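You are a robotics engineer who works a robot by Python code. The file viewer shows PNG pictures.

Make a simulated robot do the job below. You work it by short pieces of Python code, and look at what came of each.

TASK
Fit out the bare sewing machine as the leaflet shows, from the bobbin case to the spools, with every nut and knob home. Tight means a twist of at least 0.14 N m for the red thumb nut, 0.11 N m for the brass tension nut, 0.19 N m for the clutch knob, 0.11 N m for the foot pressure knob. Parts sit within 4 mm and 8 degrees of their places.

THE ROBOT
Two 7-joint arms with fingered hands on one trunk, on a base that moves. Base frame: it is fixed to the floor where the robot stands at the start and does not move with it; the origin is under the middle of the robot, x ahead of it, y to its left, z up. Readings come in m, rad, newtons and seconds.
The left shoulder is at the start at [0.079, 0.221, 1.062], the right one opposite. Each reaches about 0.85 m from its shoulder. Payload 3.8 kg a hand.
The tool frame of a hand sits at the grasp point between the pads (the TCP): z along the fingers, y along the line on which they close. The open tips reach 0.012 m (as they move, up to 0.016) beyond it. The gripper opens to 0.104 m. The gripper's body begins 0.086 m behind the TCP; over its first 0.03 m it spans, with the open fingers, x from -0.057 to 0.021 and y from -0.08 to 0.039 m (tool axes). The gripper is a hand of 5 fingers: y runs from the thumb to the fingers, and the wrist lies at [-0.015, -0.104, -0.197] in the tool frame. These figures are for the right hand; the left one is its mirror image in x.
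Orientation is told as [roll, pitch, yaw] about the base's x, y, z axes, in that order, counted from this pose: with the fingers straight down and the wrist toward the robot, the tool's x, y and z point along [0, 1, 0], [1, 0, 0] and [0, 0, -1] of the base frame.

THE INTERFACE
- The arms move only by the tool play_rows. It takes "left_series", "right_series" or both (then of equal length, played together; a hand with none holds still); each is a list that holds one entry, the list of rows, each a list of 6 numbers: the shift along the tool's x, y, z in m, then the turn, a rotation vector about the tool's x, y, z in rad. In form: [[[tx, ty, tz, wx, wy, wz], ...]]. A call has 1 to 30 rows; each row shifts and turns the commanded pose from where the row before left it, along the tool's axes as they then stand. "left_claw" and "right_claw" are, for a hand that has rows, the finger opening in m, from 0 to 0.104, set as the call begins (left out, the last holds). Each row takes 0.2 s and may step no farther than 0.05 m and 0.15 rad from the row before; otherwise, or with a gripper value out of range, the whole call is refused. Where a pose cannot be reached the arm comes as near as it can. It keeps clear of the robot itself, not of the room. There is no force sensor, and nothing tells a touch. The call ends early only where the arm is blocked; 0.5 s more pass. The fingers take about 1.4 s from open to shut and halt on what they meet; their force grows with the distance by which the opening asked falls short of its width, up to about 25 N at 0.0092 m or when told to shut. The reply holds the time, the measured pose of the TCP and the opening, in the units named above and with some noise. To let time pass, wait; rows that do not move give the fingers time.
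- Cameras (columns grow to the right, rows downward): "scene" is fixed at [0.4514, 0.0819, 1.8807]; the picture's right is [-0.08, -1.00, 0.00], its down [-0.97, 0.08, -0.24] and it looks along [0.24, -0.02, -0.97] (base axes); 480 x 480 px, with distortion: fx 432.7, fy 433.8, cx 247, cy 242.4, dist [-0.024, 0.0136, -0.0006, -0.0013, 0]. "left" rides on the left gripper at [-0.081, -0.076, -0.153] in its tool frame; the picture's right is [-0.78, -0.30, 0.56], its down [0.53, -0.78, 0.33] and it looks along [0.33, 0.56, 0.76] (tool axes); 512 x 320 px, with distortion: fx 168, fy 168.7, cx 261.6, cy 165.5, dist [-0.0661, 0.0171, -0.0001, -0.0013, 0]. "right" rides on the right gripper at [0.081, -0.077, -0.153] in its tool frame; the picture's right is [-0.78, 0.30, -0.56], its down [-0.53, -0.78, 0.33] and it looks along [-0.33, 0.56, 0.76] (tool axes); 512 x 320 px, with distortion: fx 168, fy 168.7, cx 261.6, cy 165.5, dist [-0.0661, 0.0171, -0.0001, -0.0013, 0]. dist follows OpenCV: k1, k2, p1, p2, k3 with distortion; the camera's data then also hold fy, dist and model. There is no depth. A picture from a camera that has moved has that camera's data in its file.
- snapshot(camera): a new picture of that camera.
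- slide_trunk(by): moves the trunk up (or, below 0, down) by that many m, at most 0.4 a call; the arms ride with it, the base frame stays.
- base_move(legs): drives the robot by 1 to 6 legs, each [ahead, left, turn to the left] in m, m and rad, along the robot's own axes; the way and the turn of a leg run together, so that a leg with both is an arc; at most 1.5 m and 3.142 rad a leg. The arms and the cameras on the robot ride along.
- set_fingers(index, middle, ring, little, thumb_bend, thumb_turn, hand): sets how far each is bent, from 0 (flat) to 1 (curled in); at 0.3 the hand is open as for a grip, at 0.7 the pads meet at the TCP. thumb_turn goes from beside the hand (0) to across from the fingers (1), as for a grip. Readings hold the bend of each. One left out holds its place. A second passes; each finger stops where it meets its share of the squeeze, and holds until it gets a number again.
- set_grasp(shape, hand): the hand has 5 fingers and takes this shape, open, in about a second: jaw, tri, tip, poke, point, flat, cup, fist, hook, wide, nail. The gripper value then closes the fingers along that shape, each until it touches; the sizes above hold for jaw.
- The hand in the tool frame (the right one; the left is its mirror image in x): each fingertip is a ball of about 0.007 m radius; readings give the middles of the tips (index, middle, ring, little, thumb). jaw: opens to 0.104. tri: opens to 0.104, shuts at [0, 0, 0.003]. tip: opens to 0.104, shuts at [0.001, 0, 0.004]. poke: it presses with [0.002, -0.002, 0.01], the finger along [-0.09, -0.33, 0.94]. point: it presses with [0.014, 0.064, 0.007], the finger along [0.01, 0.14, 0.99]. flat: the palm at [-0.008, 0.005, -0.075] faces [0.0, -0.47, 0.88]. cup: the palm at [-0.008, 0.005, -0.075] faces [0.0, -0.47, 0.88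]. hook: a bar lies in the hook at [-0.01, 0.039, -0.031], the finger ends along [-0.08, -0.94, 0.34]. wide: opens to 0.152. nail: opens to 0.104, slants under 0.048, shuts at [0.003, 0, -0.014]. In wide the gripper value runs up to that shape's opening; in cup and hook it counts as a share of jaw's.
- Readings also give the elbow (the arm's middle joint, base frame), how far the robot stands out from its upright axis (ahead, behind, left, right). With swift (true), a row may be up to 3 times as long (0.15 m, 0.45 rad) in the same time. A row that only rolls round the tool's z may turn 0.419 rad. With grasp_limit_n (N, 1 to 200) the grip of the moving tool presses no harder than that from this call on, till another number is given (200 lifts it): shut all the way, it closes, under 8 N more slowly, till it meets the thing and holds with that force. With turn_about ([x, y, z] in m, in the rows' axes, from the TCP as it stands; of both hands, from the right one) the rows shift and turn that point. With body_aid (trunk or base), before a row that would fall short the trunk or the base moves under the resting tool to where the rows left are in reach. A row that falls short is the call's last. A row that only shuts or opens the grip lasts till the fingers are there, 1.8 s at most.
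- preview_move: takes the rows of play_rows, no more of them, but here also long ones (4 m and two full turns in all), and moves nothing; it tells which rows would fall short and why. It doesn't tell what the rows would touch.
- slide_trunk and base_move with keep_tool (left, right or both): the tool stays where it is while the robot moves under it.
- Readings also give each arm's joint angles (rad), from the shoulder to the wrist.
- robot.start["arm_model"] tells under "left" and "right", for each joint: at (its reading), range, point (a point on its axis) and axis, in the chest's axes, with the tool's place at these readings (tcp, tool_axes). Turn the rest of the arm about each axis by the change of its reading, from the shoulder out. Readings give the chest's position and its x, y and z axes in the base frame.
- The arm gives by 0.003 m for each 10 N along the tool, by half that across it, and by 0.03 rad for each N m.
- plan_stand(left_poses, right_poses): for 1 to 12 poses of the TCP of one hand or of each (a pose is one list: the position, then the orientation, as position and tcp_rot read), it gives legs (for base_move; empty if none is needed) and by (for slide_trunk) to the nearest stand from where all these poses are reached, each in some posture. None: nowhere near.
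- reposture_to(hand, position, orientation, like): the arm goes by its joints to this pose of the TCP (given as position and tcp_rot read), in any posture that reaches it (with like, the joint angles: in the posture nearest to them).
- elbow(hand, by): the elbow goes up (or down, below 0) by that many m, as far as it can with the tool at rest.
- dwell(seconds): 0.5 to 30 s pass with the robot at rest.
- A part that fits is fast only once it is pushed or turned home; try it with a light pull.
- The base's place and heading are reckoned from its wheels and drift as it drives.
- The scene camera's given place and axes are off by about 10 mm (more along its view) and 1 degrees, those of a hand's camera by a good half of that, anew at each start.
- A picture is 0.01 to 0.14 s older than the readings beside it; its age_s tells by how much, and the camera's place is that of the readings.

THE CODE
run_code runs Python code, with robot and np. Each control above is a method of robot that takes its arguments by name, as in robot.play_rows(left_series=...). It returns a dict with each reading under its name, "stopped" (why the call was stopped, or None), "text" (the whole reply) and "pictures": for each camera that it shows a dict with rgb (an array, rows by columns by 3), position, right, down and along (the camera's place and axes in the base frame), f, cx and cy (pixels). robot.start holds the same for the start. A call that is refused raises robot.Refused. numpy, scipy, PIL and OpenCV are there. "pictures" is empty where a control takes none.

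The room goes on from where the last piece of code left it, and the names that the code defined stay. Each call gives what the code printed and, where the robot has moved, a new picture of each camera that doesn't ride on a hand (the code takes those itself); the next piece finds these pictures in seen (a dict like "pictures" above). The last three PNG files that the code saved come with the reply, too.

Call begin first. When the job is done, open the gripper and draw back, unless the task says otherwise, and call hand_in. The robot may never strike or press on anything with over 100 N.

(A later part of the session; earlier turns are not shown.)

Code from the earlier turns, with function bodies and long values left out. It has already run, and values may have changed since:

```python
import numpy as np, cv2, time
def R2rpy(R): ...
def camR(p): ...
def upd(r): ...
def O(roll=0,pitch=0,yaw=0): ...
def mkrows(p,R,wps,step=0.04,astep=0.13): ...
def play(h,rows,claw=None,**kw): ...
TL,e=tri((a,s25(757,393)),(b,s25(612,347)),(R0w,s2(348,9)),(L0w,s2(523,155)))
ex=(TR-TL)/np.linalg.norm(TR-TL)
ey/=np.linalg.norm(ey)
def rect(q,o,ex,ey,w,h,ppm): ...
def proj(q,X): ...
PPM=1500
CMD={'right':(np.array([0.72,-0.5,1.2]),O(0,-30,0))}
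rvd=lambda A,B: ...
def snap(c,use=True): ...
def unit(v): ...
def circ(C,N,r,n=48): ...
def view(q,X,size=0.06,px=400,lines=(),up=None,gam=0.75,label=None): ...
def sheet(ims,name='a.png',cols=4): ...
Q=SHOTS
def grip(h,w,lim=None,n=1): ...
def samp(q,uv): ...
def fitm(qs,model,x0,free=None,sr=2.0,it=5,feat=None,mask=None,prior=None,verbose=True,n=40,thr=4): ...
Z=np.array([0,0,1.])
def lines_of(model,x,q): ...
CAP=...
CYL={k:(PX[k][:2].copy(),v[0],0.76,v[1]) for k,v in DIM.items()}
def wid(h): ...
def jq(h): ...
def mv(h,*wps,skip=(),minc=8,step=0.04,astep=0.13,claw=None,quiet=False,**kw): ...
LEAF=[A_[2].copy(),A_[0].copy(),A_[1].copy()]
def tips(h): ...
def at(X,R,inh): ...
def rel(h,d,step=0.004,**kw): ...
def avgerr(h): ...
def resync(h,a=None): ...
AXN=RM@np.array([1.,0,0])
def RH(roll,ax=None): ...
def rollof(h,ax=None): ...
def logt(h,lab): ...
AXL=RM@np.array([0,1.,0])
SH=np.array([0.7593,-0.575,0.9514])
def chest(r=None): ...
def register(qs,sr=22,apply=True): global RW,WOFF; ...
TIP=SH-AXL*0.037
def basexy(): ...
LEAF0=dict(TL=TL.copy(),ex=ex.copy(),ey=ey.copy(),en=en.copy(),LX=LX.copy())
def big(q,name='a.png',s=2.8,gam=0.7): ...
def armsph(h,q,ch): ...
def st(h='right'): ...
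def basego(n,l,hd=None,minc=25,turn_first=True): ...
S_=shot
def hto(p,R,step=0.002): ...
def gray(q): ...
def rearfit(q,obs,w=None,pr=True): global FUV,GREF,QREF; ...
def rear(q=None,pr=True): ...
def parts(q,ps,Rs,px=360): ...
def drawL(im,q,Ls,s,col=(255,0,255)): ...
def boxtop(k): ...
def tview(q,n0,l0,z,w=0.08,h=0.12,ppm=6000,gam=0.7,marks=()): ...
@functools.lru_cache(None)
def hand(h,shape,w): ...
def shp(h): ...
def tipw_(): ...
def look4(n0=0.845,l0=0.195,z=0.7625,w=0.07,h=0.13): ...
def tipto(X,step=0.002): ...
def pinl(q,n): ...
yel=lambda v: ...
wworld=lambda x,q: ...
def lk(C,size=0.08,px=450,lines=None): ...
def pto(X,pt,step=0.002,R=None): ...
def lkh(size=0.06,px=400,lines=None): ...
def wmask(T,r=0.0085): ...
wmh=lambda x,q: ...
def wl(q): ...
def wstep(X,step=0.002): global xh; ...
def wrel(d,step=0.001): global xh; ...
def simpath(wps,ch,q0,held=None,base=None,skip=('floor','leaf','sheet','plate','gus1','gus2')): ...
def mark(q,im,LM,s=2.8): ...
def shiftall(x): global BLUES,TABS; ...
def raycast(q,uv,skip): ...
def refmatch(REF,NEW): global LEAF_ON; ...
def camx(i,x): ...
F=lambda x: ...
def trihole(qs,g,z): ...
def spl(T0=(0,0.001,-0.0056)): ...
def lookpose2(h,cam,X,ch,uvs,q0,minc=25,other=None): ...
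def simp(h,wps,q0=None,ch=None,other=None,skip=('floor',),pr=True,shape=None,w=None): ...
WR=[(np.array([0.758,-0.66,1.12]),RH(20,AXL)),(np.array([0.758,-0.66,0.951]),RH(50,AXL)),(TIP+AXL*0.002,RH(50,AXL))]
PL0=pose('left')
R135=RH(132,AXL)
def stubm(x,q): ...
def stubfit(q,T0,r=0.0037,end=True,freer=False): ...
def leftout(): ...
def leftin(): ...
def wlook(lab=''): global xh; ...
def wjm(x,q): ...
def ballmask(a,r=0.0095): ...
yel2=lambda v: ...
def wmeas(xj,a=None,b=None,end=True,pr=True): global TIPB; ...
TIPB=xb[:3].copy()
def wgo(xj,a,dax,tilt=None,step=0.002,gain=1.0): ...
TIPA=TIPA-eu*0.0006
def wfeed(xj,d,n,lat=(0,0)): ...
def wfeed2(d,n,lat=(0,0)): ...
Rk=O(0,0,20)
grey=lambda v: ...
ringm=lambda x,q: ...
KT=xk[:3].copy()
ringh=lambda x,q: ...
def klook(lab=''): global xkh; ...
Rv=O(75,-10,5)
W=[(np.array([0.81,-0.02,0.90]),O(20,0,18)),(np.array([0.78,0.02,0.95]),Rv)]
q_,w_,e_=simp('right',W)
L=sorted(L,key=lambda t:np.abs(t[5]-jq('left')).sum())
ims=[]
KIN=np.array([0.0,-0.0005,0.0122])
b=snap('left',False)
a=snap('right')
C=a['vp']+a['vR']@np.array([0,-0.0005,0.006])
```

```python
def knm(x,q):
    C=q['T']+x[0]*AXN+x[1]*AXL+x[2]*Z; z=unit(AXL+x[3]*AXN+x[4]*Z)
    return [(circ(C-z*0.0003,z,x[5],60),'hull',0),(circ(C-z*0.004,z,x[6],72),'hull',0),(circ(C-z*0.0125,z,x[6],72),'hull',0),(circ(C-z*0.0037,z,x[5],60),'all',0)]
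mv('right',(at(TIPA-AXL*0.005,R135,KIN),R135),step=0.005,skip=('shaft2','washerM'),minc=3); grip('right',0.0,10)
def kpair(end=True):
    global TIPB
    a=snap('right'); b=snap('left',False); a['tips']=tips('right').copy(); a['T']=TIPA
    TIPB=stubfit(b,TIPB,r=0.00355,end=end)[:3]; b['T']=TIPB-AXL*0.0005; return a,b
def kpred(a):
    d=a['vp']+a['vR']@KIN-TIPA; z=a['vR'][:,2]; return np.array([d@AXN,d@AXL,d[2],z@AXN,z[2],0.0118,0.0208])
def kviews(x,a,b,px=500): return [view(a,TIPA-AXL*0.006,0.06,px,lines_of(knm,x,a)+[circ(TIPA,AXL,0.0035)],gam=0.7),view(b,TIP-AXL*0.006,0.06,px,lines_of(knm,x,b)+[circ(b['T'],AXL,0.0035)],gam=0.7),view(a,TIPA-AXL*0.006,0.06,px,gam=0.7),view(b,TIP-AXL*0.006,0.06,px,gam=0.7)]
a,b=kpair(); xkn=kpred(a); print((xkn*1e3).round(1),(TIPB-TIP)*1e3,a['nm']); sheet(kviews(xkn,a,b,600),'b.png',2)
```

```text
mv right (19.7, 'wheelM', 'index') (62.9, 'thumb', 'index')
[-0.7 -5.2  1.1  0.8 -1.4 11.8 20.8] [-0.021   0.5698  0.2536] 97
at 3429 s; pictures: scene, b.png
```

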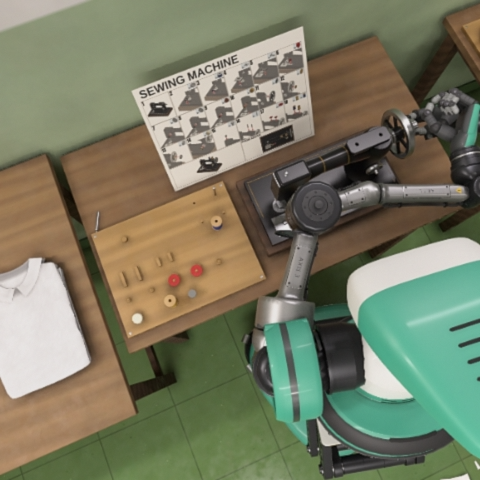

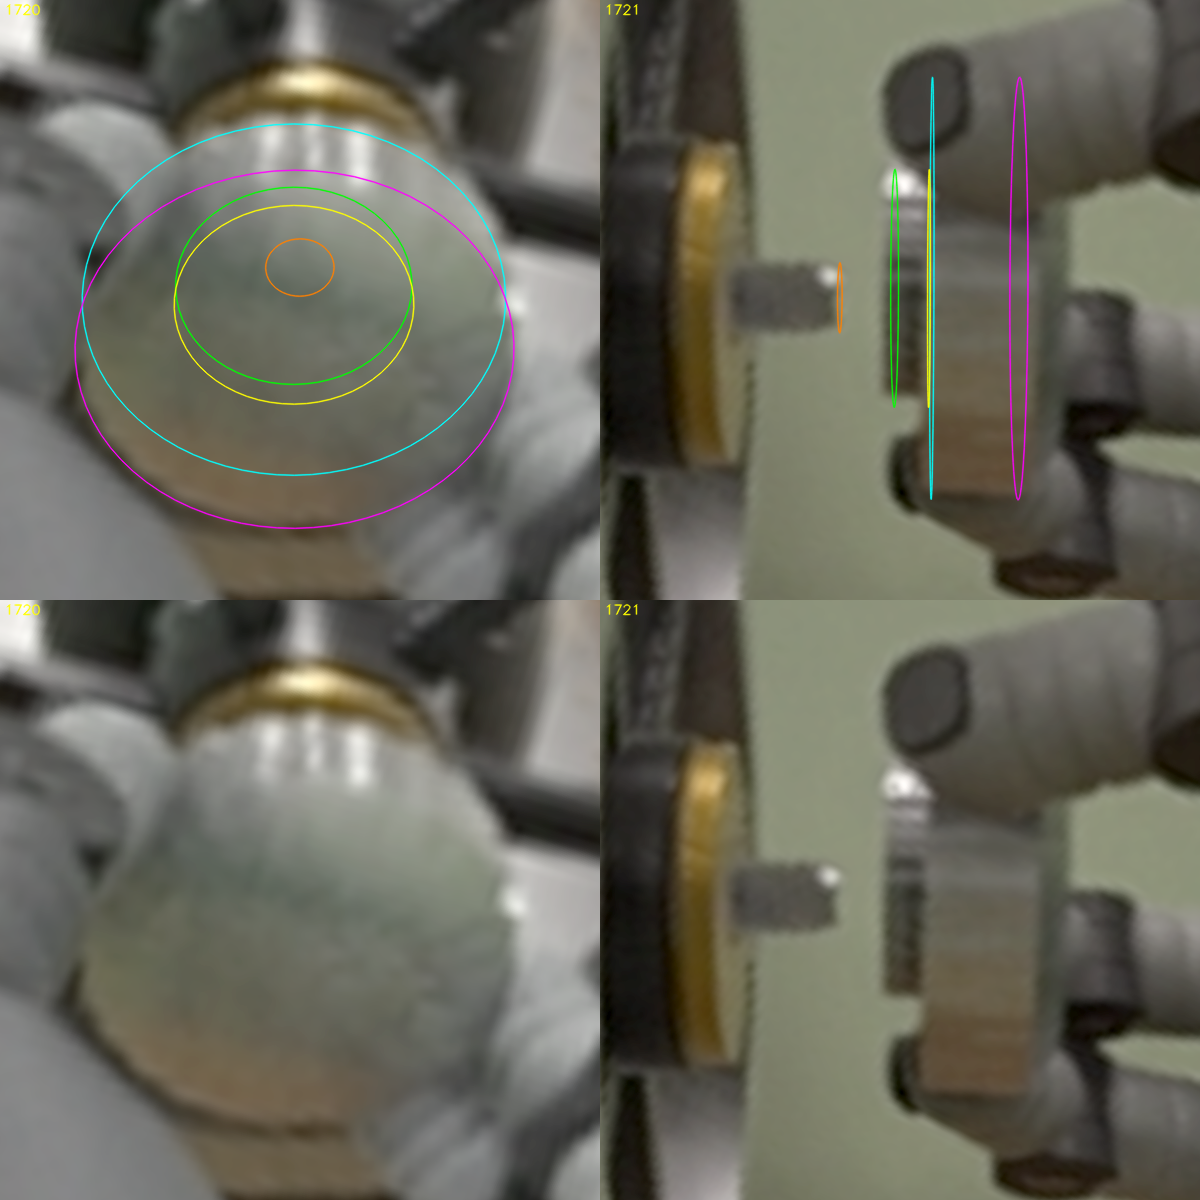

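```python
def kmask(a):
    T=a['vp']+np.vstack([a['tips'][[0,1,4]],a['tips'][[0,1,4]]*[1,1.1,1]+[0,0,-0.012],a['tips'][[0,1,4]]*[1,1.2,1]+[0,0,-0.026],[[-0.005,-0.025,-0.07]]])@a['vR'].T; rr=np.r_[[0.009]*3,[0.01]*3,[0.012]*3,0.03]
    def m(q,P,j):
        v=q['position']-P; v/=np.linalg.norm(v,axis=1)[:,None]; D=T[None]-P[:,None]; s=(D*v[:,None]).sum(2); dist=np.linalg.norm(D-s[...,None]*v[:,None],axis=2)
        ok=((dist>rr)|(s<-0.003)).all(1)
        return ok&(j<3)
    return m
def kmeas(end=True,pr=True):
    a,b=kpair(end); x0=kpred(a); x0[5:]=[0.0115,0.0206]
    x=fitm([a,b],knm,x0,free=[0,1,2],sr=1.5,mask=kmask(a),verbose=False,thr=6)
    print(a['id'],'pred',(x0[:3]*1e3).round(1),'fit',(x[:3]*1e3).round(1),'off',((a['vp']-CMD['right'][0])*1e3).round(1),'w %.1f'%(wid('right')*1e3),(a['tips'][[0,1,4]]*1e3).round(1).tolist()); return x,a,b
p,R=CMD['right']; hto(p+AXN*0.0004-Z*0.0014+AXL*0.0034,R,0.001)
xkn,a,b=kmeas(); sheet(kviews(xkn,a,b,600),'b.png',2)
```

```text
1722 pred [-0.5 -1.4 -0.6] fit [ 0.2 -1.1  0.4] off [-0.9  0.2  0.8] w 32.8 [[8.7, 23.1, 3.9], [-8.8, 23.6, 3.7], [1.3, -25.1, 3.5]]
at 3430 s; pictures: scene, b.png
```

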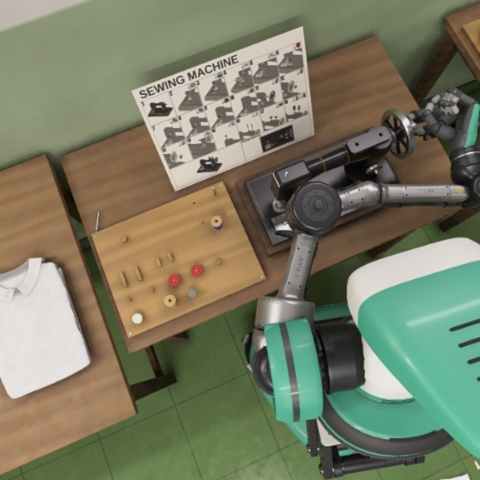

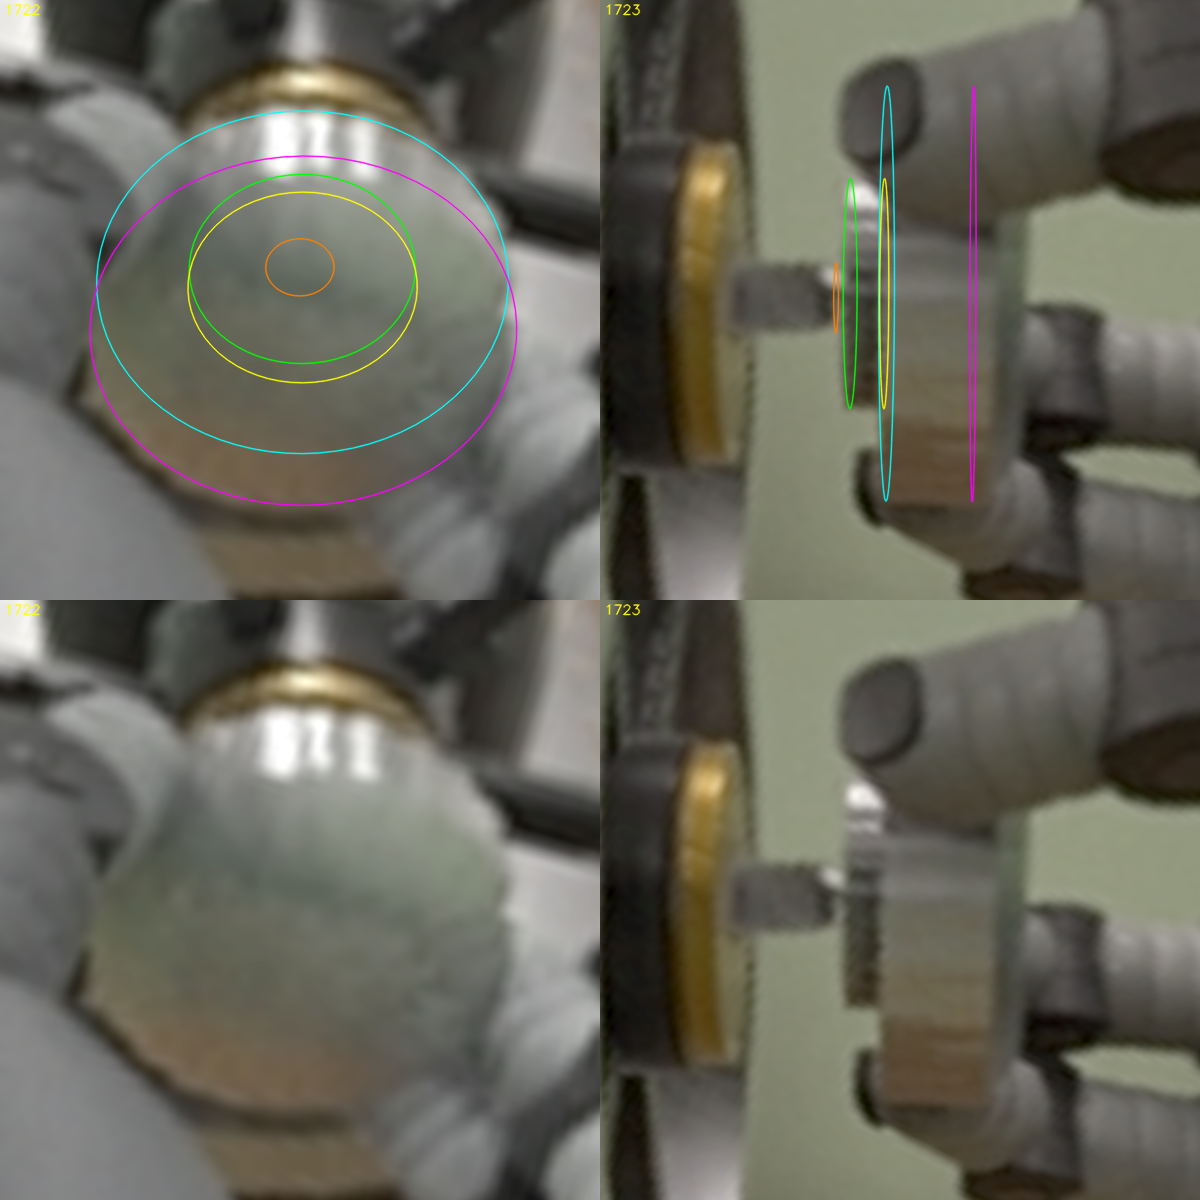

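```python
def kgap(b):
    "distance boss face -> washer face along the stub, from the side picture"
    s=np.arange(-0.012,0.016,0.0001); out=[]
    for dz in (-0.0095,-0.0085,-0.0075,-0.0065):
        P=b['T']+np.outer(s,AXL)+Z*dz-AXN*np.sqrt(0.0115**2-dz**2); v=samp(b,proj(b,P)).astype(float); out.append(v)
    v=np.mean(out,0)[:,1]; g=v[6:]-v[:-6]; return s[3:-3],g
def kfeed(d,n,lat=(0,0)):
    out=[]
    for i in range(n):
        p,R=CMD['right']; hto(p+AXL*d+(lat[0]*AXN+lat[1]*Z if i==0 else 0),R,0.001); a,b=kpair(False); x=kpred(a)
        print(a['id'],'pred',(x[:3]*1e3).round(1),'off',((a['vp']-CMD['right'][0])*1e3).round(1),'w %.1f'%(wid('right')*1e3),(a['tips'][[0,1,4]]*1e3).round(1).tolist())
        out.append([view(a,TIPA,0.06,380,gam=0.7),view(b,TIP+AXL*0.002,0.05,380,gam=0.7)])
    return out
out=kfeed(0.001,4,(0.0001,-0.0001)); sheet([o[0] for o in out]+[o[1] for o in out],'b.png',4)
```

```text
1724 pred [-0.2  0.4 -0.4] off [-0.7  1.   1.2] w 32.8 [[8.7, 23.1, 3.9], [-8.8, 23.6, 3.7], [1.3, -25.1, 3.5]]
1726 pred [-0.6  1.2 -1.1] off [-1.1  0.8  0.4] w 32.8 [[8.7, 23.1, 3.9], [-8.8, 23.6, 3.7], [1.3, -25.1, 3.5]]
1728 pred [-0.4  1.9 -0.8] off [-0.9  0.5  0.7] w 32.8 [[8.7, 23.1, 3.9], [-8.8, 23.6, 3.7], [-0.1, -24.2, 2.6]]
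1730 pred [-0.6  2.8 -0.5] off [-1.2  0.4  1.1] w 32.8 [[8.7, 23.1, 3.9], [-8.8, 23.6, 3.7], [-0.1, -24.2, 2.6]]
at 3432 s; pictures: scene, b.png
```

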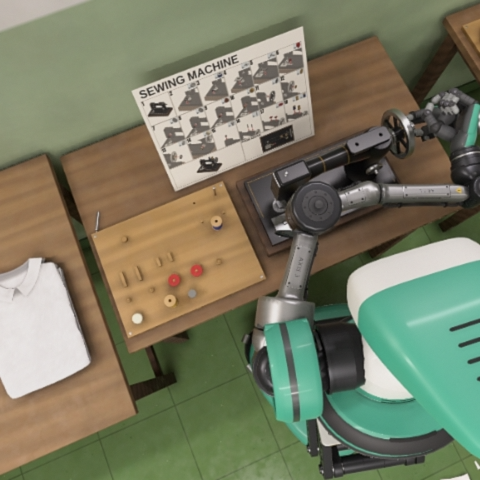

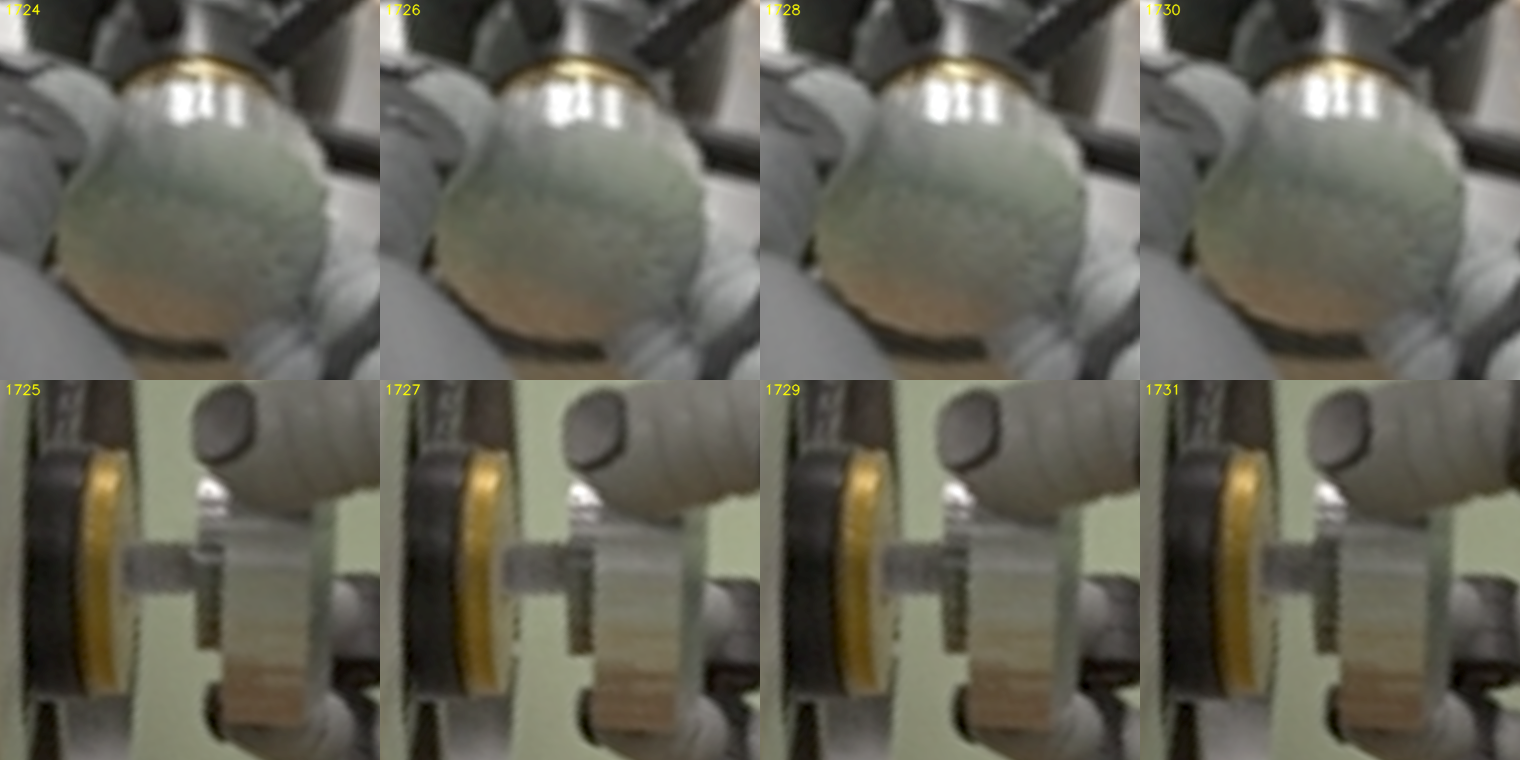

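```python
out=kfeed(0.0012,5,(0.0,0.0002)); sheet([o[0] for o in out]+[o[1] for o in out],'b.png',5)
```

```text
1732 pred [-0.5  4.1 -0.7] off [-1.   0.5  0.6] w 32.8 [[8.7, 23.1, 3.9], [-8.8, 23.6, 3.7], [-0.1, -24.2, 2.6]]
1734 pred [-0.4  4.7 -0.6] off [-0.9 -0.1  0.7] w 32.8 [[8.7, 23.1, 3.9], [-8.8, 23.6, 3.7], [-0.1, -24.2, 2.6]]
1736 pred [-0.1  5.9 -1. ] off [-0.6 -0.1  0.3] w 32.8 [[8.7, 23.1, 3.9], [-8.8, 23.6, 3.7], [-0.1, -24.2, 2.6]]
1738 pred [ 0.   6.4 -1.1] off [-0.5 -0.8  0.3] w 32.9 [[8.7, 23.1, 3.9], [-8.8, 23.6, 3.7], [-0.1, -24.2, 2.6]]
1740 pred [-0.2  6.6 -1. ] off [-0.8 -1.8  0.4] w 33.1 [[8.7, 23.1, 3.9], [-8.8, 23.6, 3.7], [-0.1, -24.2, 2.6]]
at 3435 s; pictures: scene, b.png
```

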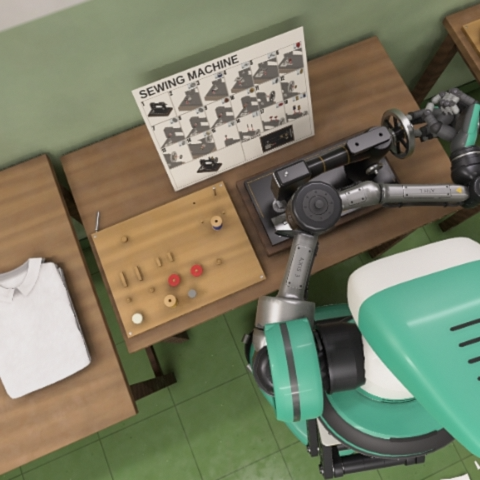

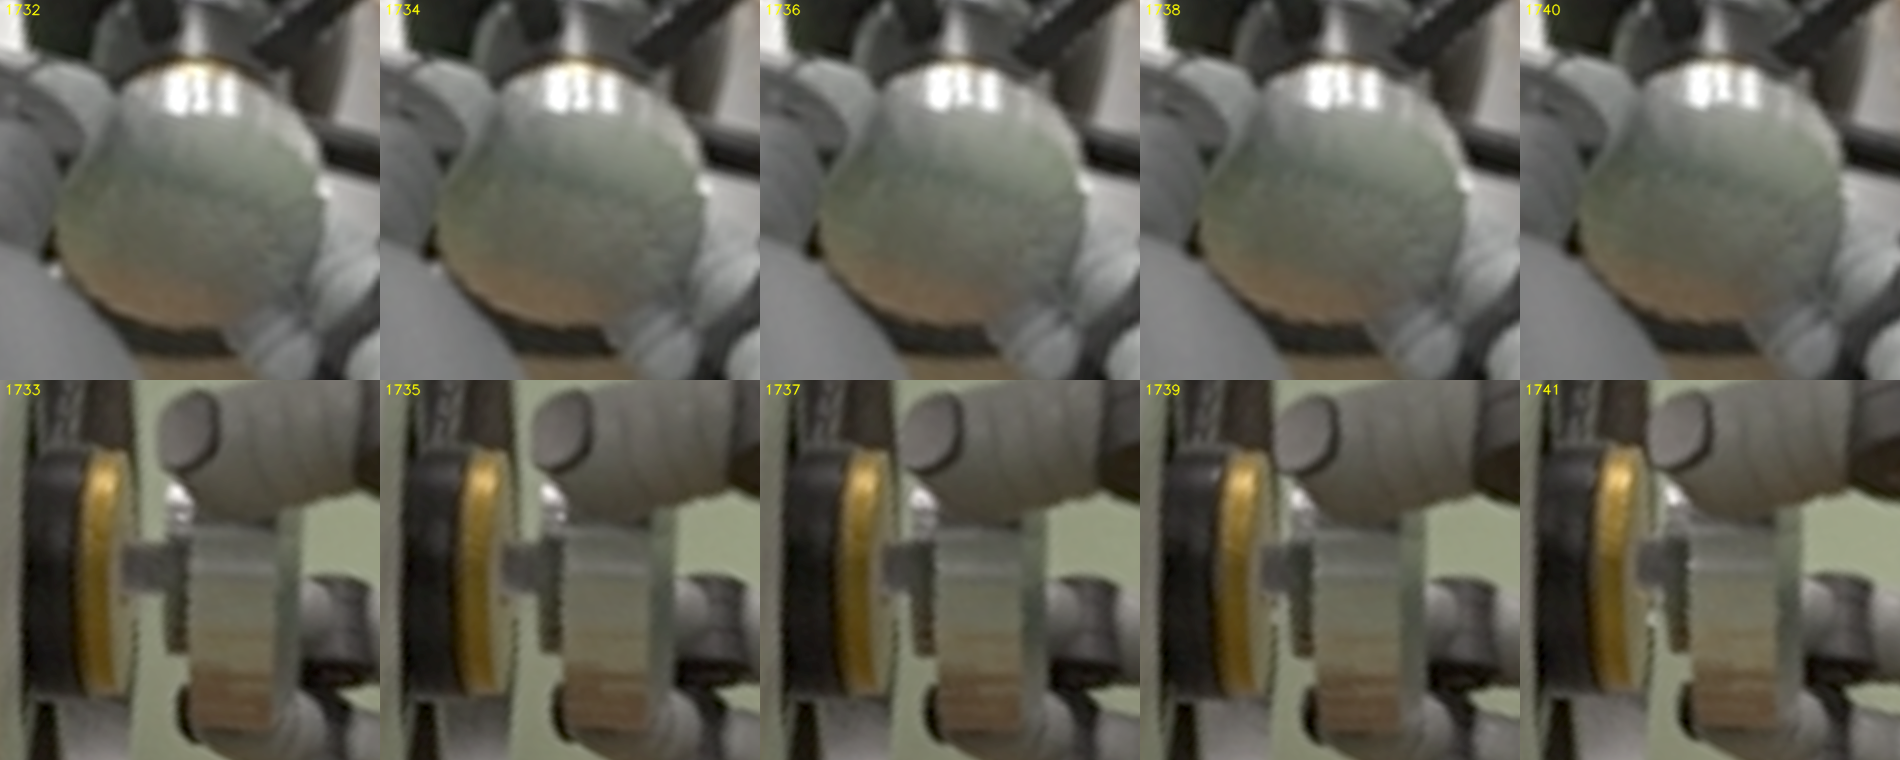

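```python
Xl,al,_,_=armsph('left',jq('left'),chest())
p,R=CMD['right']; KAX=p+R@KIN-AXL*0.0012; print((KAX-TIPA)*1e3)
def kp(roll,back=0.0): R=RH(roll,AXL); return (at(KAX-AXL*back,R,KIN),R)
SKK=('floor','shaft','shaft2','washerM')
simp('right',[kp(r) for r in (150,170,190,210,230)],other=(Xl,al),skip=SKK)
simp('right',[kp(r) for r in (100,70,40,20,0)],other=(Xl,al),skip=SKK)
```

```text
[ 0.5666  7.1951 -1.3   ]
[ 0.759 -0.617  0.95 ] [90. 60. -1.] e 0.0000 dq 0.08 [ 1.08  0.96 -0.6   1.53  2.06 -1.39  1.4 ] elb [ 0.37 -0.8   0.95] (8, 'wheelM') chest 244 other 48
[ 0.759 -0.617  0.95 ] [90. 80. -1.] e 0.0000 dq 0.06 [ 1.24  0.88 -0.72  1.39  2.05 -1.62  1.68] elb [ 0.41 -0.79  0.97] (8, 'wheelM') chest 234 other 43
[ 0.759 -0.617  0.95 ] [-90.  80. 179.] e 0.0000 dq 0.05 [ 1.38  0.77 -0.81  1.19  2.08 -1.85  1.92] elb [ 0.44 -0.78  0.98] (8, 'wheelM') chest 220 other 44
[ 0.759 -0.617  0.95 ] [-90.  60. 179.] e 0.0002 dq 0.19 [ 1.66  0.72 -1.29  0.96  2.38 -1.96  2.04] elb [ 0.47 -0.77  1.03] (8, 'wheelM') chest 209 other 45
[ 0.759 -0.617  0.951] [-90.  40. 179.] e 0.0238 dq 0.35 [ 1.91  0.68 -1.88  0.93  2.81 -1.96  2.16] elb [ 0.48 -0.76  1.07] (-4, 'wheelM') chest 194 other 36
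[ 0.759 -0.617  0.951] [90. 10. -1.] e 0.0000 dq 0.09 [ 0.65  0.86 -0.25  1.64  2.21 -1.03  0.5 ] elb [ 0.33 -0.77  0.89] (8, 'wheelM') chest 228 other 61
[ 0.759 -0.617  0.951] [ 90. -20.  -1.] e 0.0000 dq 0.09 [ 0.6   0.6  -0.1   1.51  2.3  -1.14 -0.1 ] elb [ 0.35 -0.72  0.84] (8, 'wheelM') chest 178 other 64
[ 0.759 -0.617  0.951] [ 90. -50.  -1.] e 0.0000 dq 0.08 [ 0.71  0.39 -0.01  1.27  2.39 -1.42 -0.64] elb [ 0.4  -0.68  0.83] (8, 'wheelM') chest 138 other 60
[ 0.759 -0.617  0.951] [ 90. -70.  -1.] e 0.0000 dq 0.07 [ 0.84  0.3   0.02  1.05  2.43 -1.66 -0.97] elb [ 0.44 -0.67  0.85] (8, 'wheelM') chest 131 other 56
code770:6: UserWarning: Gimbal lock detected. Setting third angle to zero since it is not possible to uniquely determine all angles.
  simp('right',[kp(r) for r in (100,70,40,20,0)],other=(Xl,al),skip=SKK)
[ 0.759 -0.617  0.951] [ 89. -90.   0.] e 0.0000 dq 0.07 [ 1.02  0.24  0.02  0.78  2.43 -1.93 -1.29] elb [ 0.48 -0.66  0.88] (8, 'wheelM') chest 131 other 56
at 3435 s; pictures: none, as the robot has not moved
```

```python
def krows(r0,r1,b0,b1,da=8.0):
    n=max(1,int(np.ceil(abs(r1-r0)/da))); wps=[kp(r0+(r1-r0)*i/n,b0+(b1-b0)*i/n) for i in range(1,n+1)]
    rows=mkrows(*CMD['right'],wps,0.04,0.15); t=robot.preview_move(right_series=[rows])['text']; assert t.startswith('every row'),t[:300]
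    r=play('right',rows); CMD['right']=wps[-1]
    if r.get('stopped'): print('STOP',r['stopped'])
def kgap(b=None):
    global TIPB
    b=b or snap('left',False)
    # washer's near rim (right edge) and the knob wall's left edge, on the lower near side
    s=np.arange(-0.004,0.018,0.0001); prof=lambda r,zs,f:np.mean([f(samp(b,proj(b,TIP+np.outer(s,AXL)+Z*dz-AXN*np.sqrt(r*r-dz*dz))).astype(float)) for dz in zs],0)
    y=prof(0.0156,np.arange(-0.009,0.003,0.001),lambda v:v[:,0]-v[:,2]); m=(s>0.008)&(s<0.018); w=np.clip(y-0.5*(y[m].max()+y[m].min()),0,None)*m; sw=(s*w).sum()/w.sum()
    s=np.arange(-0.016,0.012,0.0001); y=prof(0.0205,np.arange(-0.018,-0.012,0.001),lambda v:v[:,0]-v[:,1]); w=np.clip(y-0.5*(y.max()+y.min()),0,None); w=np.minimum(w,0.3*w.max()); sk=(s*w).sum()/w.sum()
    return (sw-sk)*1e3,b
GAPS=[]; ims=[]
def kend(lab):
    g,b=kgap(); GAPS.append(g); ims.append(view(b,TIP+AXL*0.005,0.055,380,gam=0.7,label='%s %.1f'%(lab,g))); return g
def kstroke(back,r0=25,r1=190,lim=10,push=0.0007,regrip=True,chunk=33,thr=3.2,pitch=0.0008):
    if regrip:
        r=rollof('right',AXL); grip('right',0.052,200); krows(r,r0,back,back,da=8.5)
        a=snap('right'); e=a['vp']-CMD['right'][0]; p,R=CMD['right']
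        if np.abs(e).max()>0.0025: print('drift',(e*1e3).round(1))
        grip('right',0.0,lim); grip('right',0.0,lim,1); krows(r0,r0,back,back-push)
    r=r0; t0=tips('right')*1e3; L=[]; hit=False; b=back-push
    while r<r1-0.1:
        d=min(chunk,r1-r); krows(r,r+d,b,b-pitch*d/360); b-=pitch*d/360; r+=d; t=tips('right')*1e3; L.append((t[4,0]-t0[4,0],(t[0,0]+t[1,0]-t0[0,0]-t0[1,0])/2))
        if L[-1][1]-L[-1][0]>thr or L[-1][0]-L[-1][1]>thr: hit=True; break
    e=avgerr('right'); w=wid('right'); t=tips('right')[[0,1,4]]*1e3
    grip('right',0.052,200); g=kend('r%d'%r); print('r',r,'thumb/fing',np.round(L,1).tolist(),'err',e.round(1),'w %.1f'%(w*1e3),t.round(1).tolist(),'gap %.2f'%g); return hit,b+push
print(kend('start'))
hit,bk=kstroke(0.0004,r0=132,regrip=False,push=0.0004)
hit,bk=kstroke(0.0015)
sheet(ims,'b.png',3)
```

```text
14.808830018588049
r 190 thumb/fing [[-0.9, 0.4], [0.4, 0.4]] err [-0.7 -0.3  1.4] w 33.1 [[8.7, 23.1, 3.9], [-8.0, 23.4, 3.7], [0.3, -25.7, 3.7]] gap 12.00
r 190 thumb/fing [[-0.3, 0.0], [-0.3, -0.2], [-0.3, -0.2], [-0.8, -0.5], [-0.8, -0.5]] err [1.4 0.3 0.2] w 33.5 [[8.7, 20.7, 4.0], [-8.8, 21.8, 4.2], [-0.5, -27.4, 2.4]] gap 11.42
at 3455 s; pictures: scene, b.png
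```

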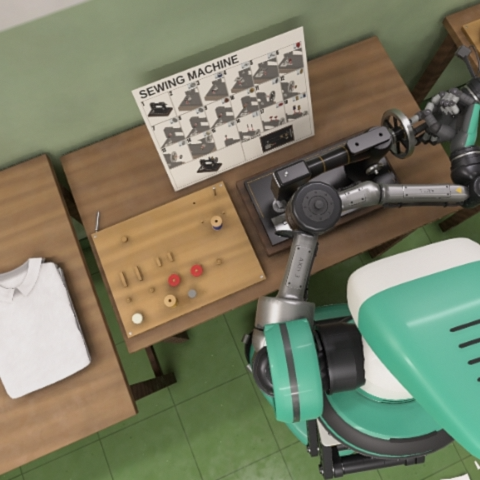

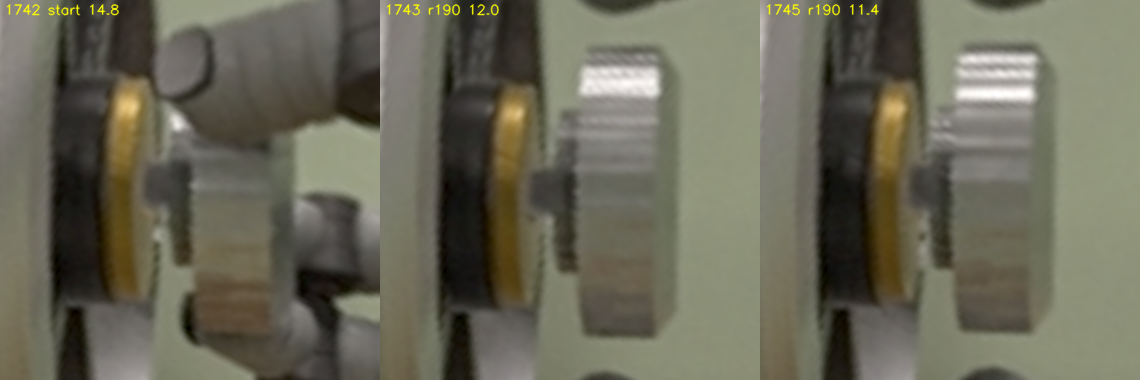

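```python
ims=ims[-1:]
for i in range(4):
    hit,bk=kstroke(bk)
    if hit: break
print(bk); sheet(ims,'b.png',5)
```

```text
r 190 thumb/fing [[0.0, 0.0], [-0.4, 0.0], [-0.3, 0.0], [-0.3, -0.0], [-0.1, -0.1]] err [ 1.   0.2 -0.2] w 32.5 [[9.1, 22.0, 3.8], [-9.4, 21.9, 3.9], [-0.4, -27.1, 3.6]] gap 10.96
r 190 thumb/fing [[-0.5, 0.4], [0.7, 1.0], [0.7, 0.4], [-0.1, 1.4], [-0.1, 0.5]] err [-0.3 -0.   1.3] w 31.3 [[8.9, 22.4, 5.0], [-9.1, 20.5, 3.8], [-0.3, -26.7, 2.9]] gap 10.57
r 190 thumb/fing [[0.0, -0.4], [0.0, -0.4], [0.7, 0.8], [-0.9, 0.8], [-0.9, 0.0]] err [ 1.4 -1.3  1.6] w 32.6 [[7.5, 22.8, 4.3], [-7.4, 21.7, 4.2], [-0.5, -26.3, 3.2]] gap 10.25
r 190 thumb/fing [[0.0, -0.2], [0.0, -0.1], [1.8, -0.1], [0.0, -0.2], [-1.2, -0.4]] err [-0.2 -1.6 -0.1] w 32.4 [[8.7, 22.4, 4.0], [-8.6, 22.3, 4.5], [-1.0, -25.8, 3.1]] gap 9.60
-0.0003333333333333334
at 3519 s; pictures: scene, b.png
```

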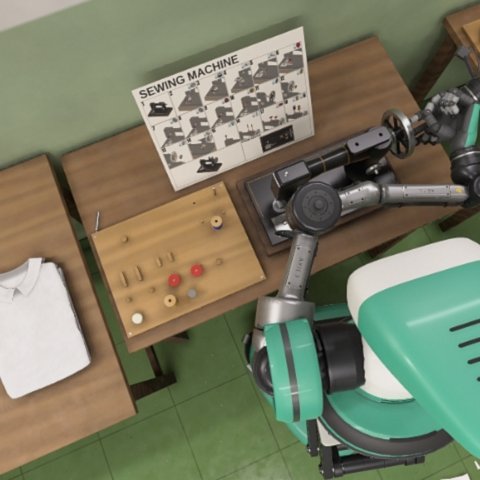

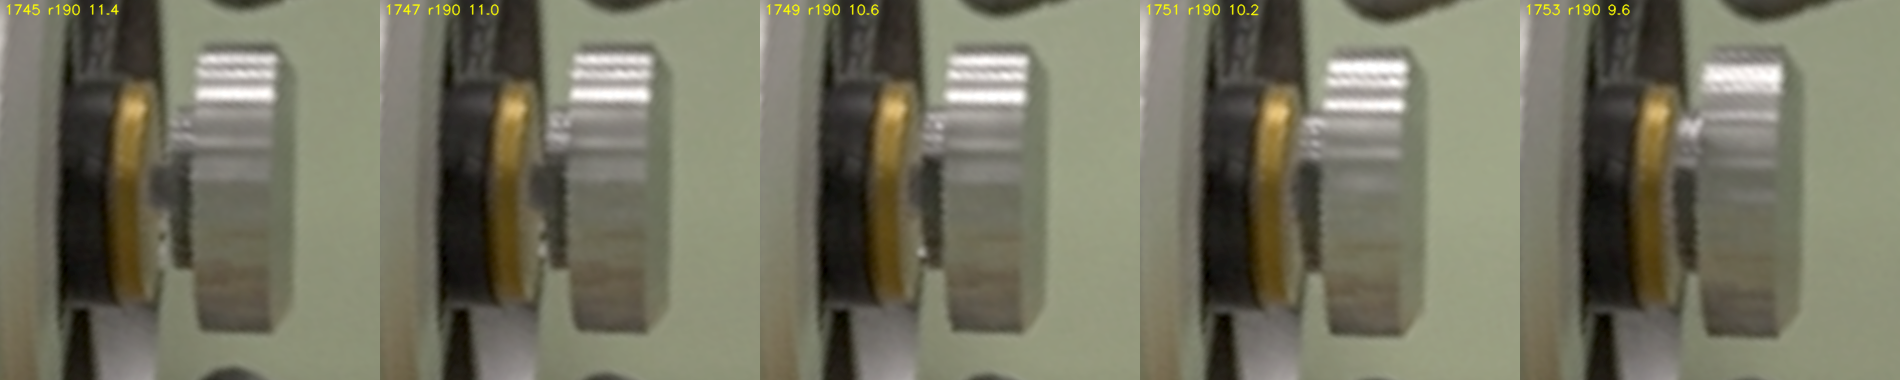

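```python
ims=ims[-1:]
for i in range(4):
    hit,bk=kstroke(bk,lim=12,chunk=21,pitch=0.001,thr=3.5)
    if hit or (GAPS[-2]-GAPS[-1])<0.1: break
print(bk); sheet(ims,'b.png',5)
```

```text
r 190 thumb/fing [[0.0, 0.7], [2.1, -0.1], [0.5, 0.7], [0.5, 0.8], [-1.2, 0.1], [-1.2, 0.1], [-1.5, 0.1], [-1.5, 0.0]] err [-0.6 -2.3  0.3] w 31.7 [[8.5, 21.1, 4.4], [-8.6, 20.9, 4.3], [-1.1, -26.9, 3.8]] gap 9.82
-0.0007916666666666672
at 3537 s; pictures: scene, b.png
```

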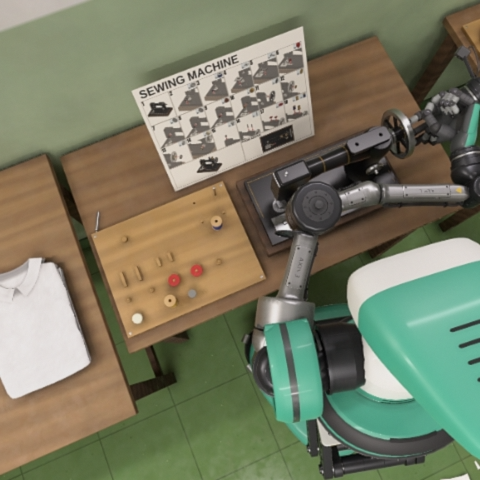

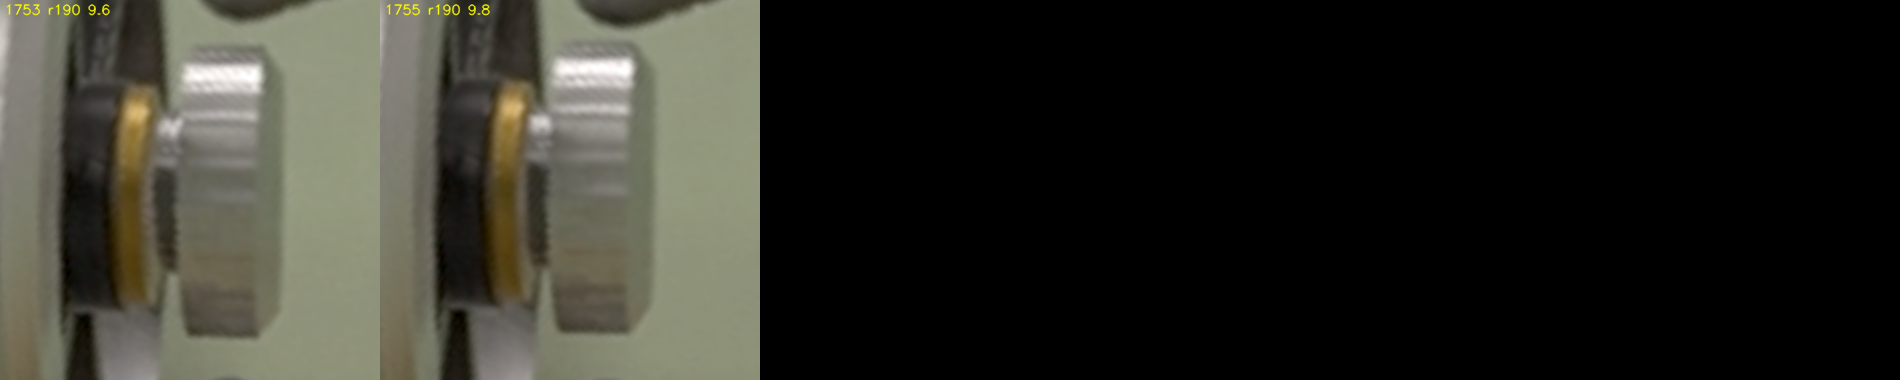

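```python
def kgap(b=None):
    b=b or snap('left',False)
    def edge(r,zs,s0,s1,f):
        s=np.arange(s0,s1,0.00005); y=np.mean([f(samp(b,proj(b,TIP+np.outer(s,AXL)+Z*dz-AXN*np.sqrt(max(r*r-dz*dz,0)))).astype(float)) for dz in zs],0); g=y[12:]-y[:-12]; i=g.argmax(); w=np.clip(g-0.5*g[i],0,None)*(np.abs(np.arange(len(g))-i)<25); return (s[6:-6]*w).sum()/w.sum()
    sw=edge(0.0158,np.arange(-0.008,0.008,0.001),0.012,0.018,lambda v:-(v[:,0]+v[:,1]))
    sd=edge(0.0,np.arange(-0.005,0.005,0.001),-0.014,-0.002,lambda v:-v[:,1]); return (sw-sd)*1e3,b
for i in (1743,1745,1747,1749,1751,1753,1755): print(i,round(kgap(S_(i))[0],2))
```

```text
1743 24.46
1745 23.88
1747 23.4
1749 22.86
1751 22.31
1753 21.81
1755 21.33
at 3537 s; pictures: none, as the robot has not moved
```

```python
ims=ims[-1:]; GAPS[-1]=21.33; bk+=0.0006
for i in range(3):
    hit,bk=kstroke(bk,lim=14,chunk=21,pitch=0.0011,thr=3.5)
    if hit or (GAPS[-2]-GAPS[-1])<0.35: break
print(bk); sheet(ims,'b.png',4)
```

```text
r 190 thumb/fing [[1.0, -0.1], [1.0, -0.1], [1.3, -0.1], [1.3, 0.4], [0.5, 0.2], [0.5, -0.3], [0.5, -0.3], [-0.3, -0.3]] err [ 0.6 -2.2  0.1] w 30.9 [[9.4, 21.6, 4.1], [-8.5, 22.3, 3.7], [-0.5, -25.8, 3.6]] gap 20.79
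drift [-0.5 -2.6 -0.9]
r 190 thumb/fing [[-1.3, 0.0], [1.6, 0.1], [-0.4, -0.5], [-1.1, -0.3], [-0.2, 0.2], [-0.5, 0.2], [0.0, 0.2], [0.0, 0.2]] err [-1.5 -2.5  1.9] w 33.0 [[9.6, 23.0, 3.2], [-9.0, 22.9, 3.4], [0.1, -24.8, 3.0]] gap 20.39
drift [ 0.6 -2.6 -1.5]
r 151 thumb/fing [[0.0, 0.0], [-0.2, -0.6], [-1.4, -0.7], [-3.7, -0.7], [0.3, -1.0], [-5.4, -0.7]] err [-1.  -3.1 -2.9] w 29.8 [[8.6, 21.3, 4.4], [-8.8, 19.6, 4.0], [-4.8, -25.1, 1.1]] gap 20.47
-0.001585
at 3586 s; pictures: scene, b.png
```

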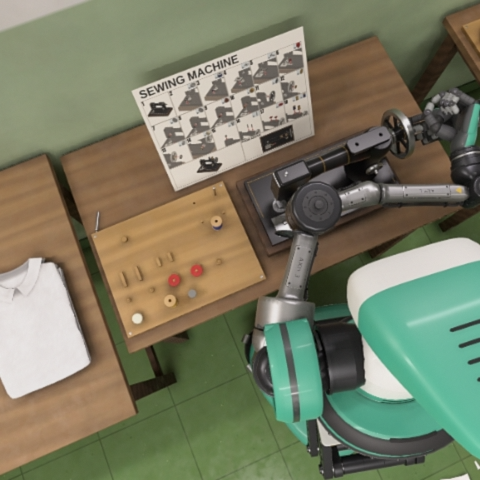

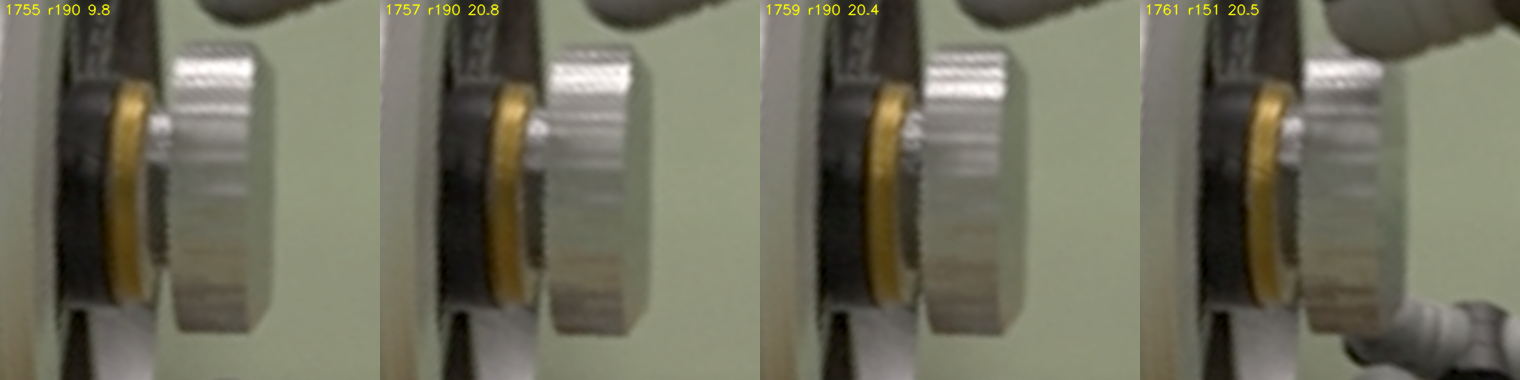

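```python
print(resync('right')); 
KAX=TIPA+AXN*(-0.0002)+Z*(-0.0008)+AXL*0.0105
krows(rollof('right',AXL),70,0.002,0.002); a=snap('right'); print(((a['vp']-CMD['right'][0])*1e3).round(1))
grip('right',0.0,20); grip('right',0.0,20,2); logt('right','g')
T0=np.mean([tips('right') for _ in range(1)],0); r=70; ims=[]
a0=snap('right'); e0=rvd(CMD['right'][1],a0['vR'])
for i in range(10):
    krows(r,r+4,0.002,0.002); r+=4; a=snap('right'); t=(tips('right')-T0)*1e3; e=rvd(CMD['right'][1],a['vR'])-e0
    print(r,'thumb %.1f fing %.1f %.1f'%(t[4,0],t[0,0],t[1,0]),'rot err mrad',(e*1e3).round(1),'w %.1f'%(wid('right')*1e3))
    if t[4,0]<-4.5: break
b=snap('left',False); sheet([view(a0,TIPA,0.08,450),view(a,TIPA,0.08,450),view(b,TIP,0.08,450)],'b.png',3)
```

```text
(array([-0. , -3.3, -2.5]), array([ 0.0009, -0.0022,  0.0035]))
[ 0.4  0.4 -0.3]
g [ 0.7  1.4 -0.5] [3. 1. 1.] [[9.2, 22.6, 3.8], [-8.3, 22.7, 3.6], [0.4, -25.2, 3.3]] 33.1
74 thumb -1.4 fing 1.0 -0.4 rot err mrad [-0.9  4.9  0.5] w 31.4
78 thumb -3.7 fing 1.0 -0.4 rot err mrad [-5.6  8.6 -1.6] w 30.9
82 thumb -4.5 fing 0.0 -0.2 rot err mrad [-6.4 15.5 -1.4] w 30.2
at 3595 s; pictures: scene, b.png
```

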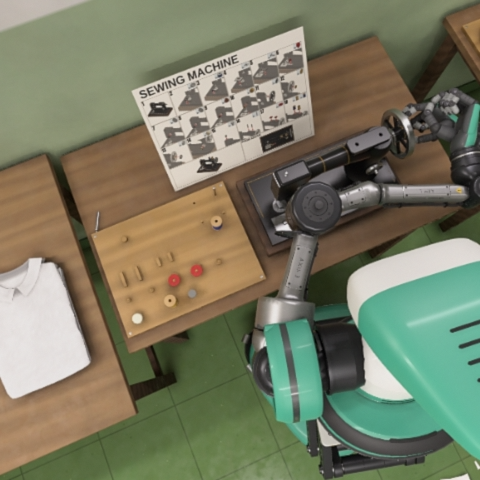

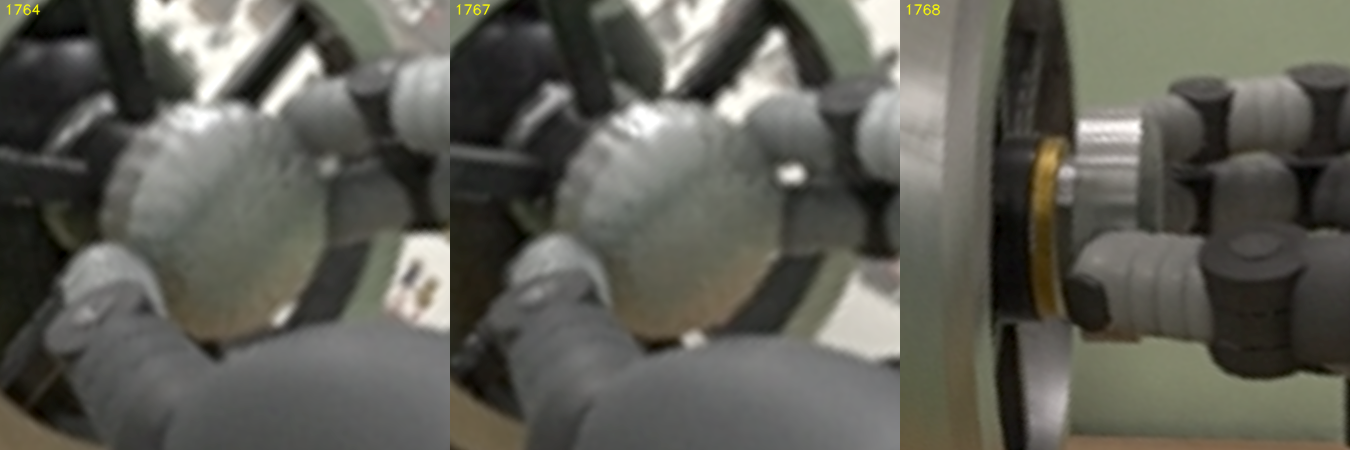

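```python
grip('right',0.054,200); krows(82,82,0.002,0.045); g,b=kgap(); print(g)
CAP['knobM']=(SH-AXL*0.026,SH-AXL*0.042,0.021)
a=snap('right'); ims=[view(b,TIP+AXL*0.005,0.07,500),view(a,TIP,0.14,500)]; sheet(ims,'b.png',2)
mv('right',WR[1],step=0.02); leftout()
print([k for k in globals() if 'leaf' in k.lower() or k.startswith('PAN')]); print(PPM, type(LEAF), TL,ex,ey)
```

```text
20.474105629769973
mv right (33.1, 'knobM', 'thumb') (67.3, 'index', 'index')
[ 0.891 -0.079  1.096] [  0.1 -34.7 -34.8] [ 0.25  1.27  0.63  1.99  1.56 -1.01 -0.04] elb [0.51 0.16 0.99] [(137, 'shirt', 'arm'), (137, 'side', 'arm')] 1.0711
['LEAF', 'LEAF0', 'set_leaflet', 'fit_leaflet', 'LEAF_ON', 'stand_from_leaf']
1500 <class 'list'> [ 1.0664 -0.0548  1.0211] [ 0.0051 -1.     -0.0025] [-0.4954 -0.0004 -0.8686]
at 3610 s; pictures: scene, b.png
```

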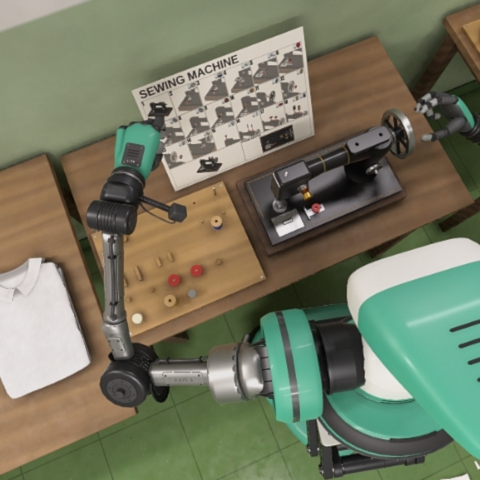

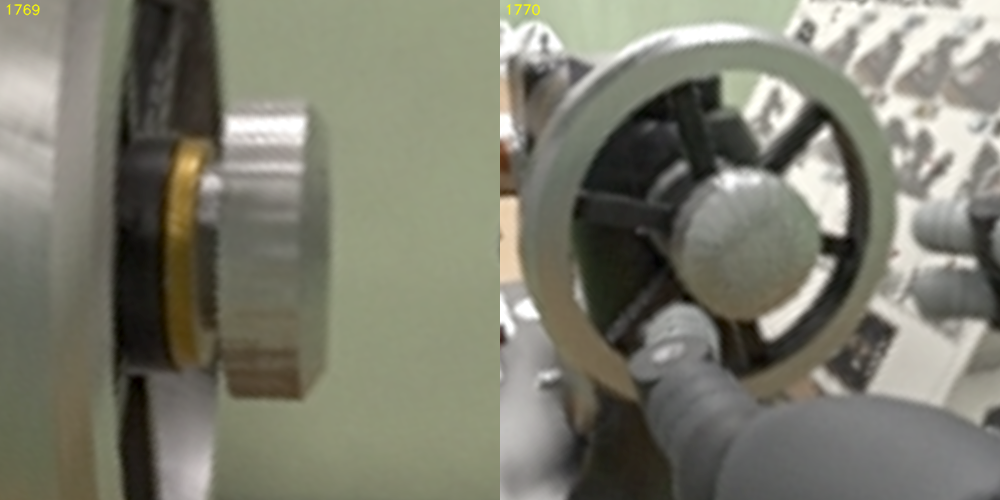

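```python
L0=LEAF0; print(L0.keys())
def panel(u,v,w=0.075,h=0.07,px=420):
    X=L0['TL']+L0['ex']*(u+w/2)+L0['ey']*(v+h/2); best=[]
    for q in Q:
        if q['id']>120 or q.get('cam') not in('left','right') or 'dist' not in q: continue
        d=X-q['position']; c=d@camR(q)
        if c[2]<=0.03: continue
        uv=proj(q,X[None])[0]; D=np.linalg.norm(d); cs=abs(unit(d)@L0['en'])
        side=uv[0] if q['cam']=='left' else 523-uv[0]
        if 290<side<480 and 35<uv[1]<285: best.append((D/np.sqrt(cs)*(c[2]/D),q['id']))
    q=S_(sorted(best)[0][1]); im=rect(q,L0['TL']+L0['ex']*u+L0['ey']*v,L0['ex'],L0['ey'],w+1e-9,h+1e-9,px/w); im=np.ascontiguousarray(im); cv2.putText(im,'%d %.2f'%(q['id'],sorted(best)[0][0]),(5,im.shape[0]-5),0,0.5,(255,0,0)); return im
ims=[panel(0.005+0.0675*i,0.160) for i in range(1,6)]+[panel(0.07,0.225),panel(0.26,0.225),panel(0.32,0.225)]
sheet(ims,'a.png',4)
```

```text
dict_keys(['TL', 'ex', 'ey', 'en', 'LX', 'LEAF'])
at 3610 s; pictures: a.png
```

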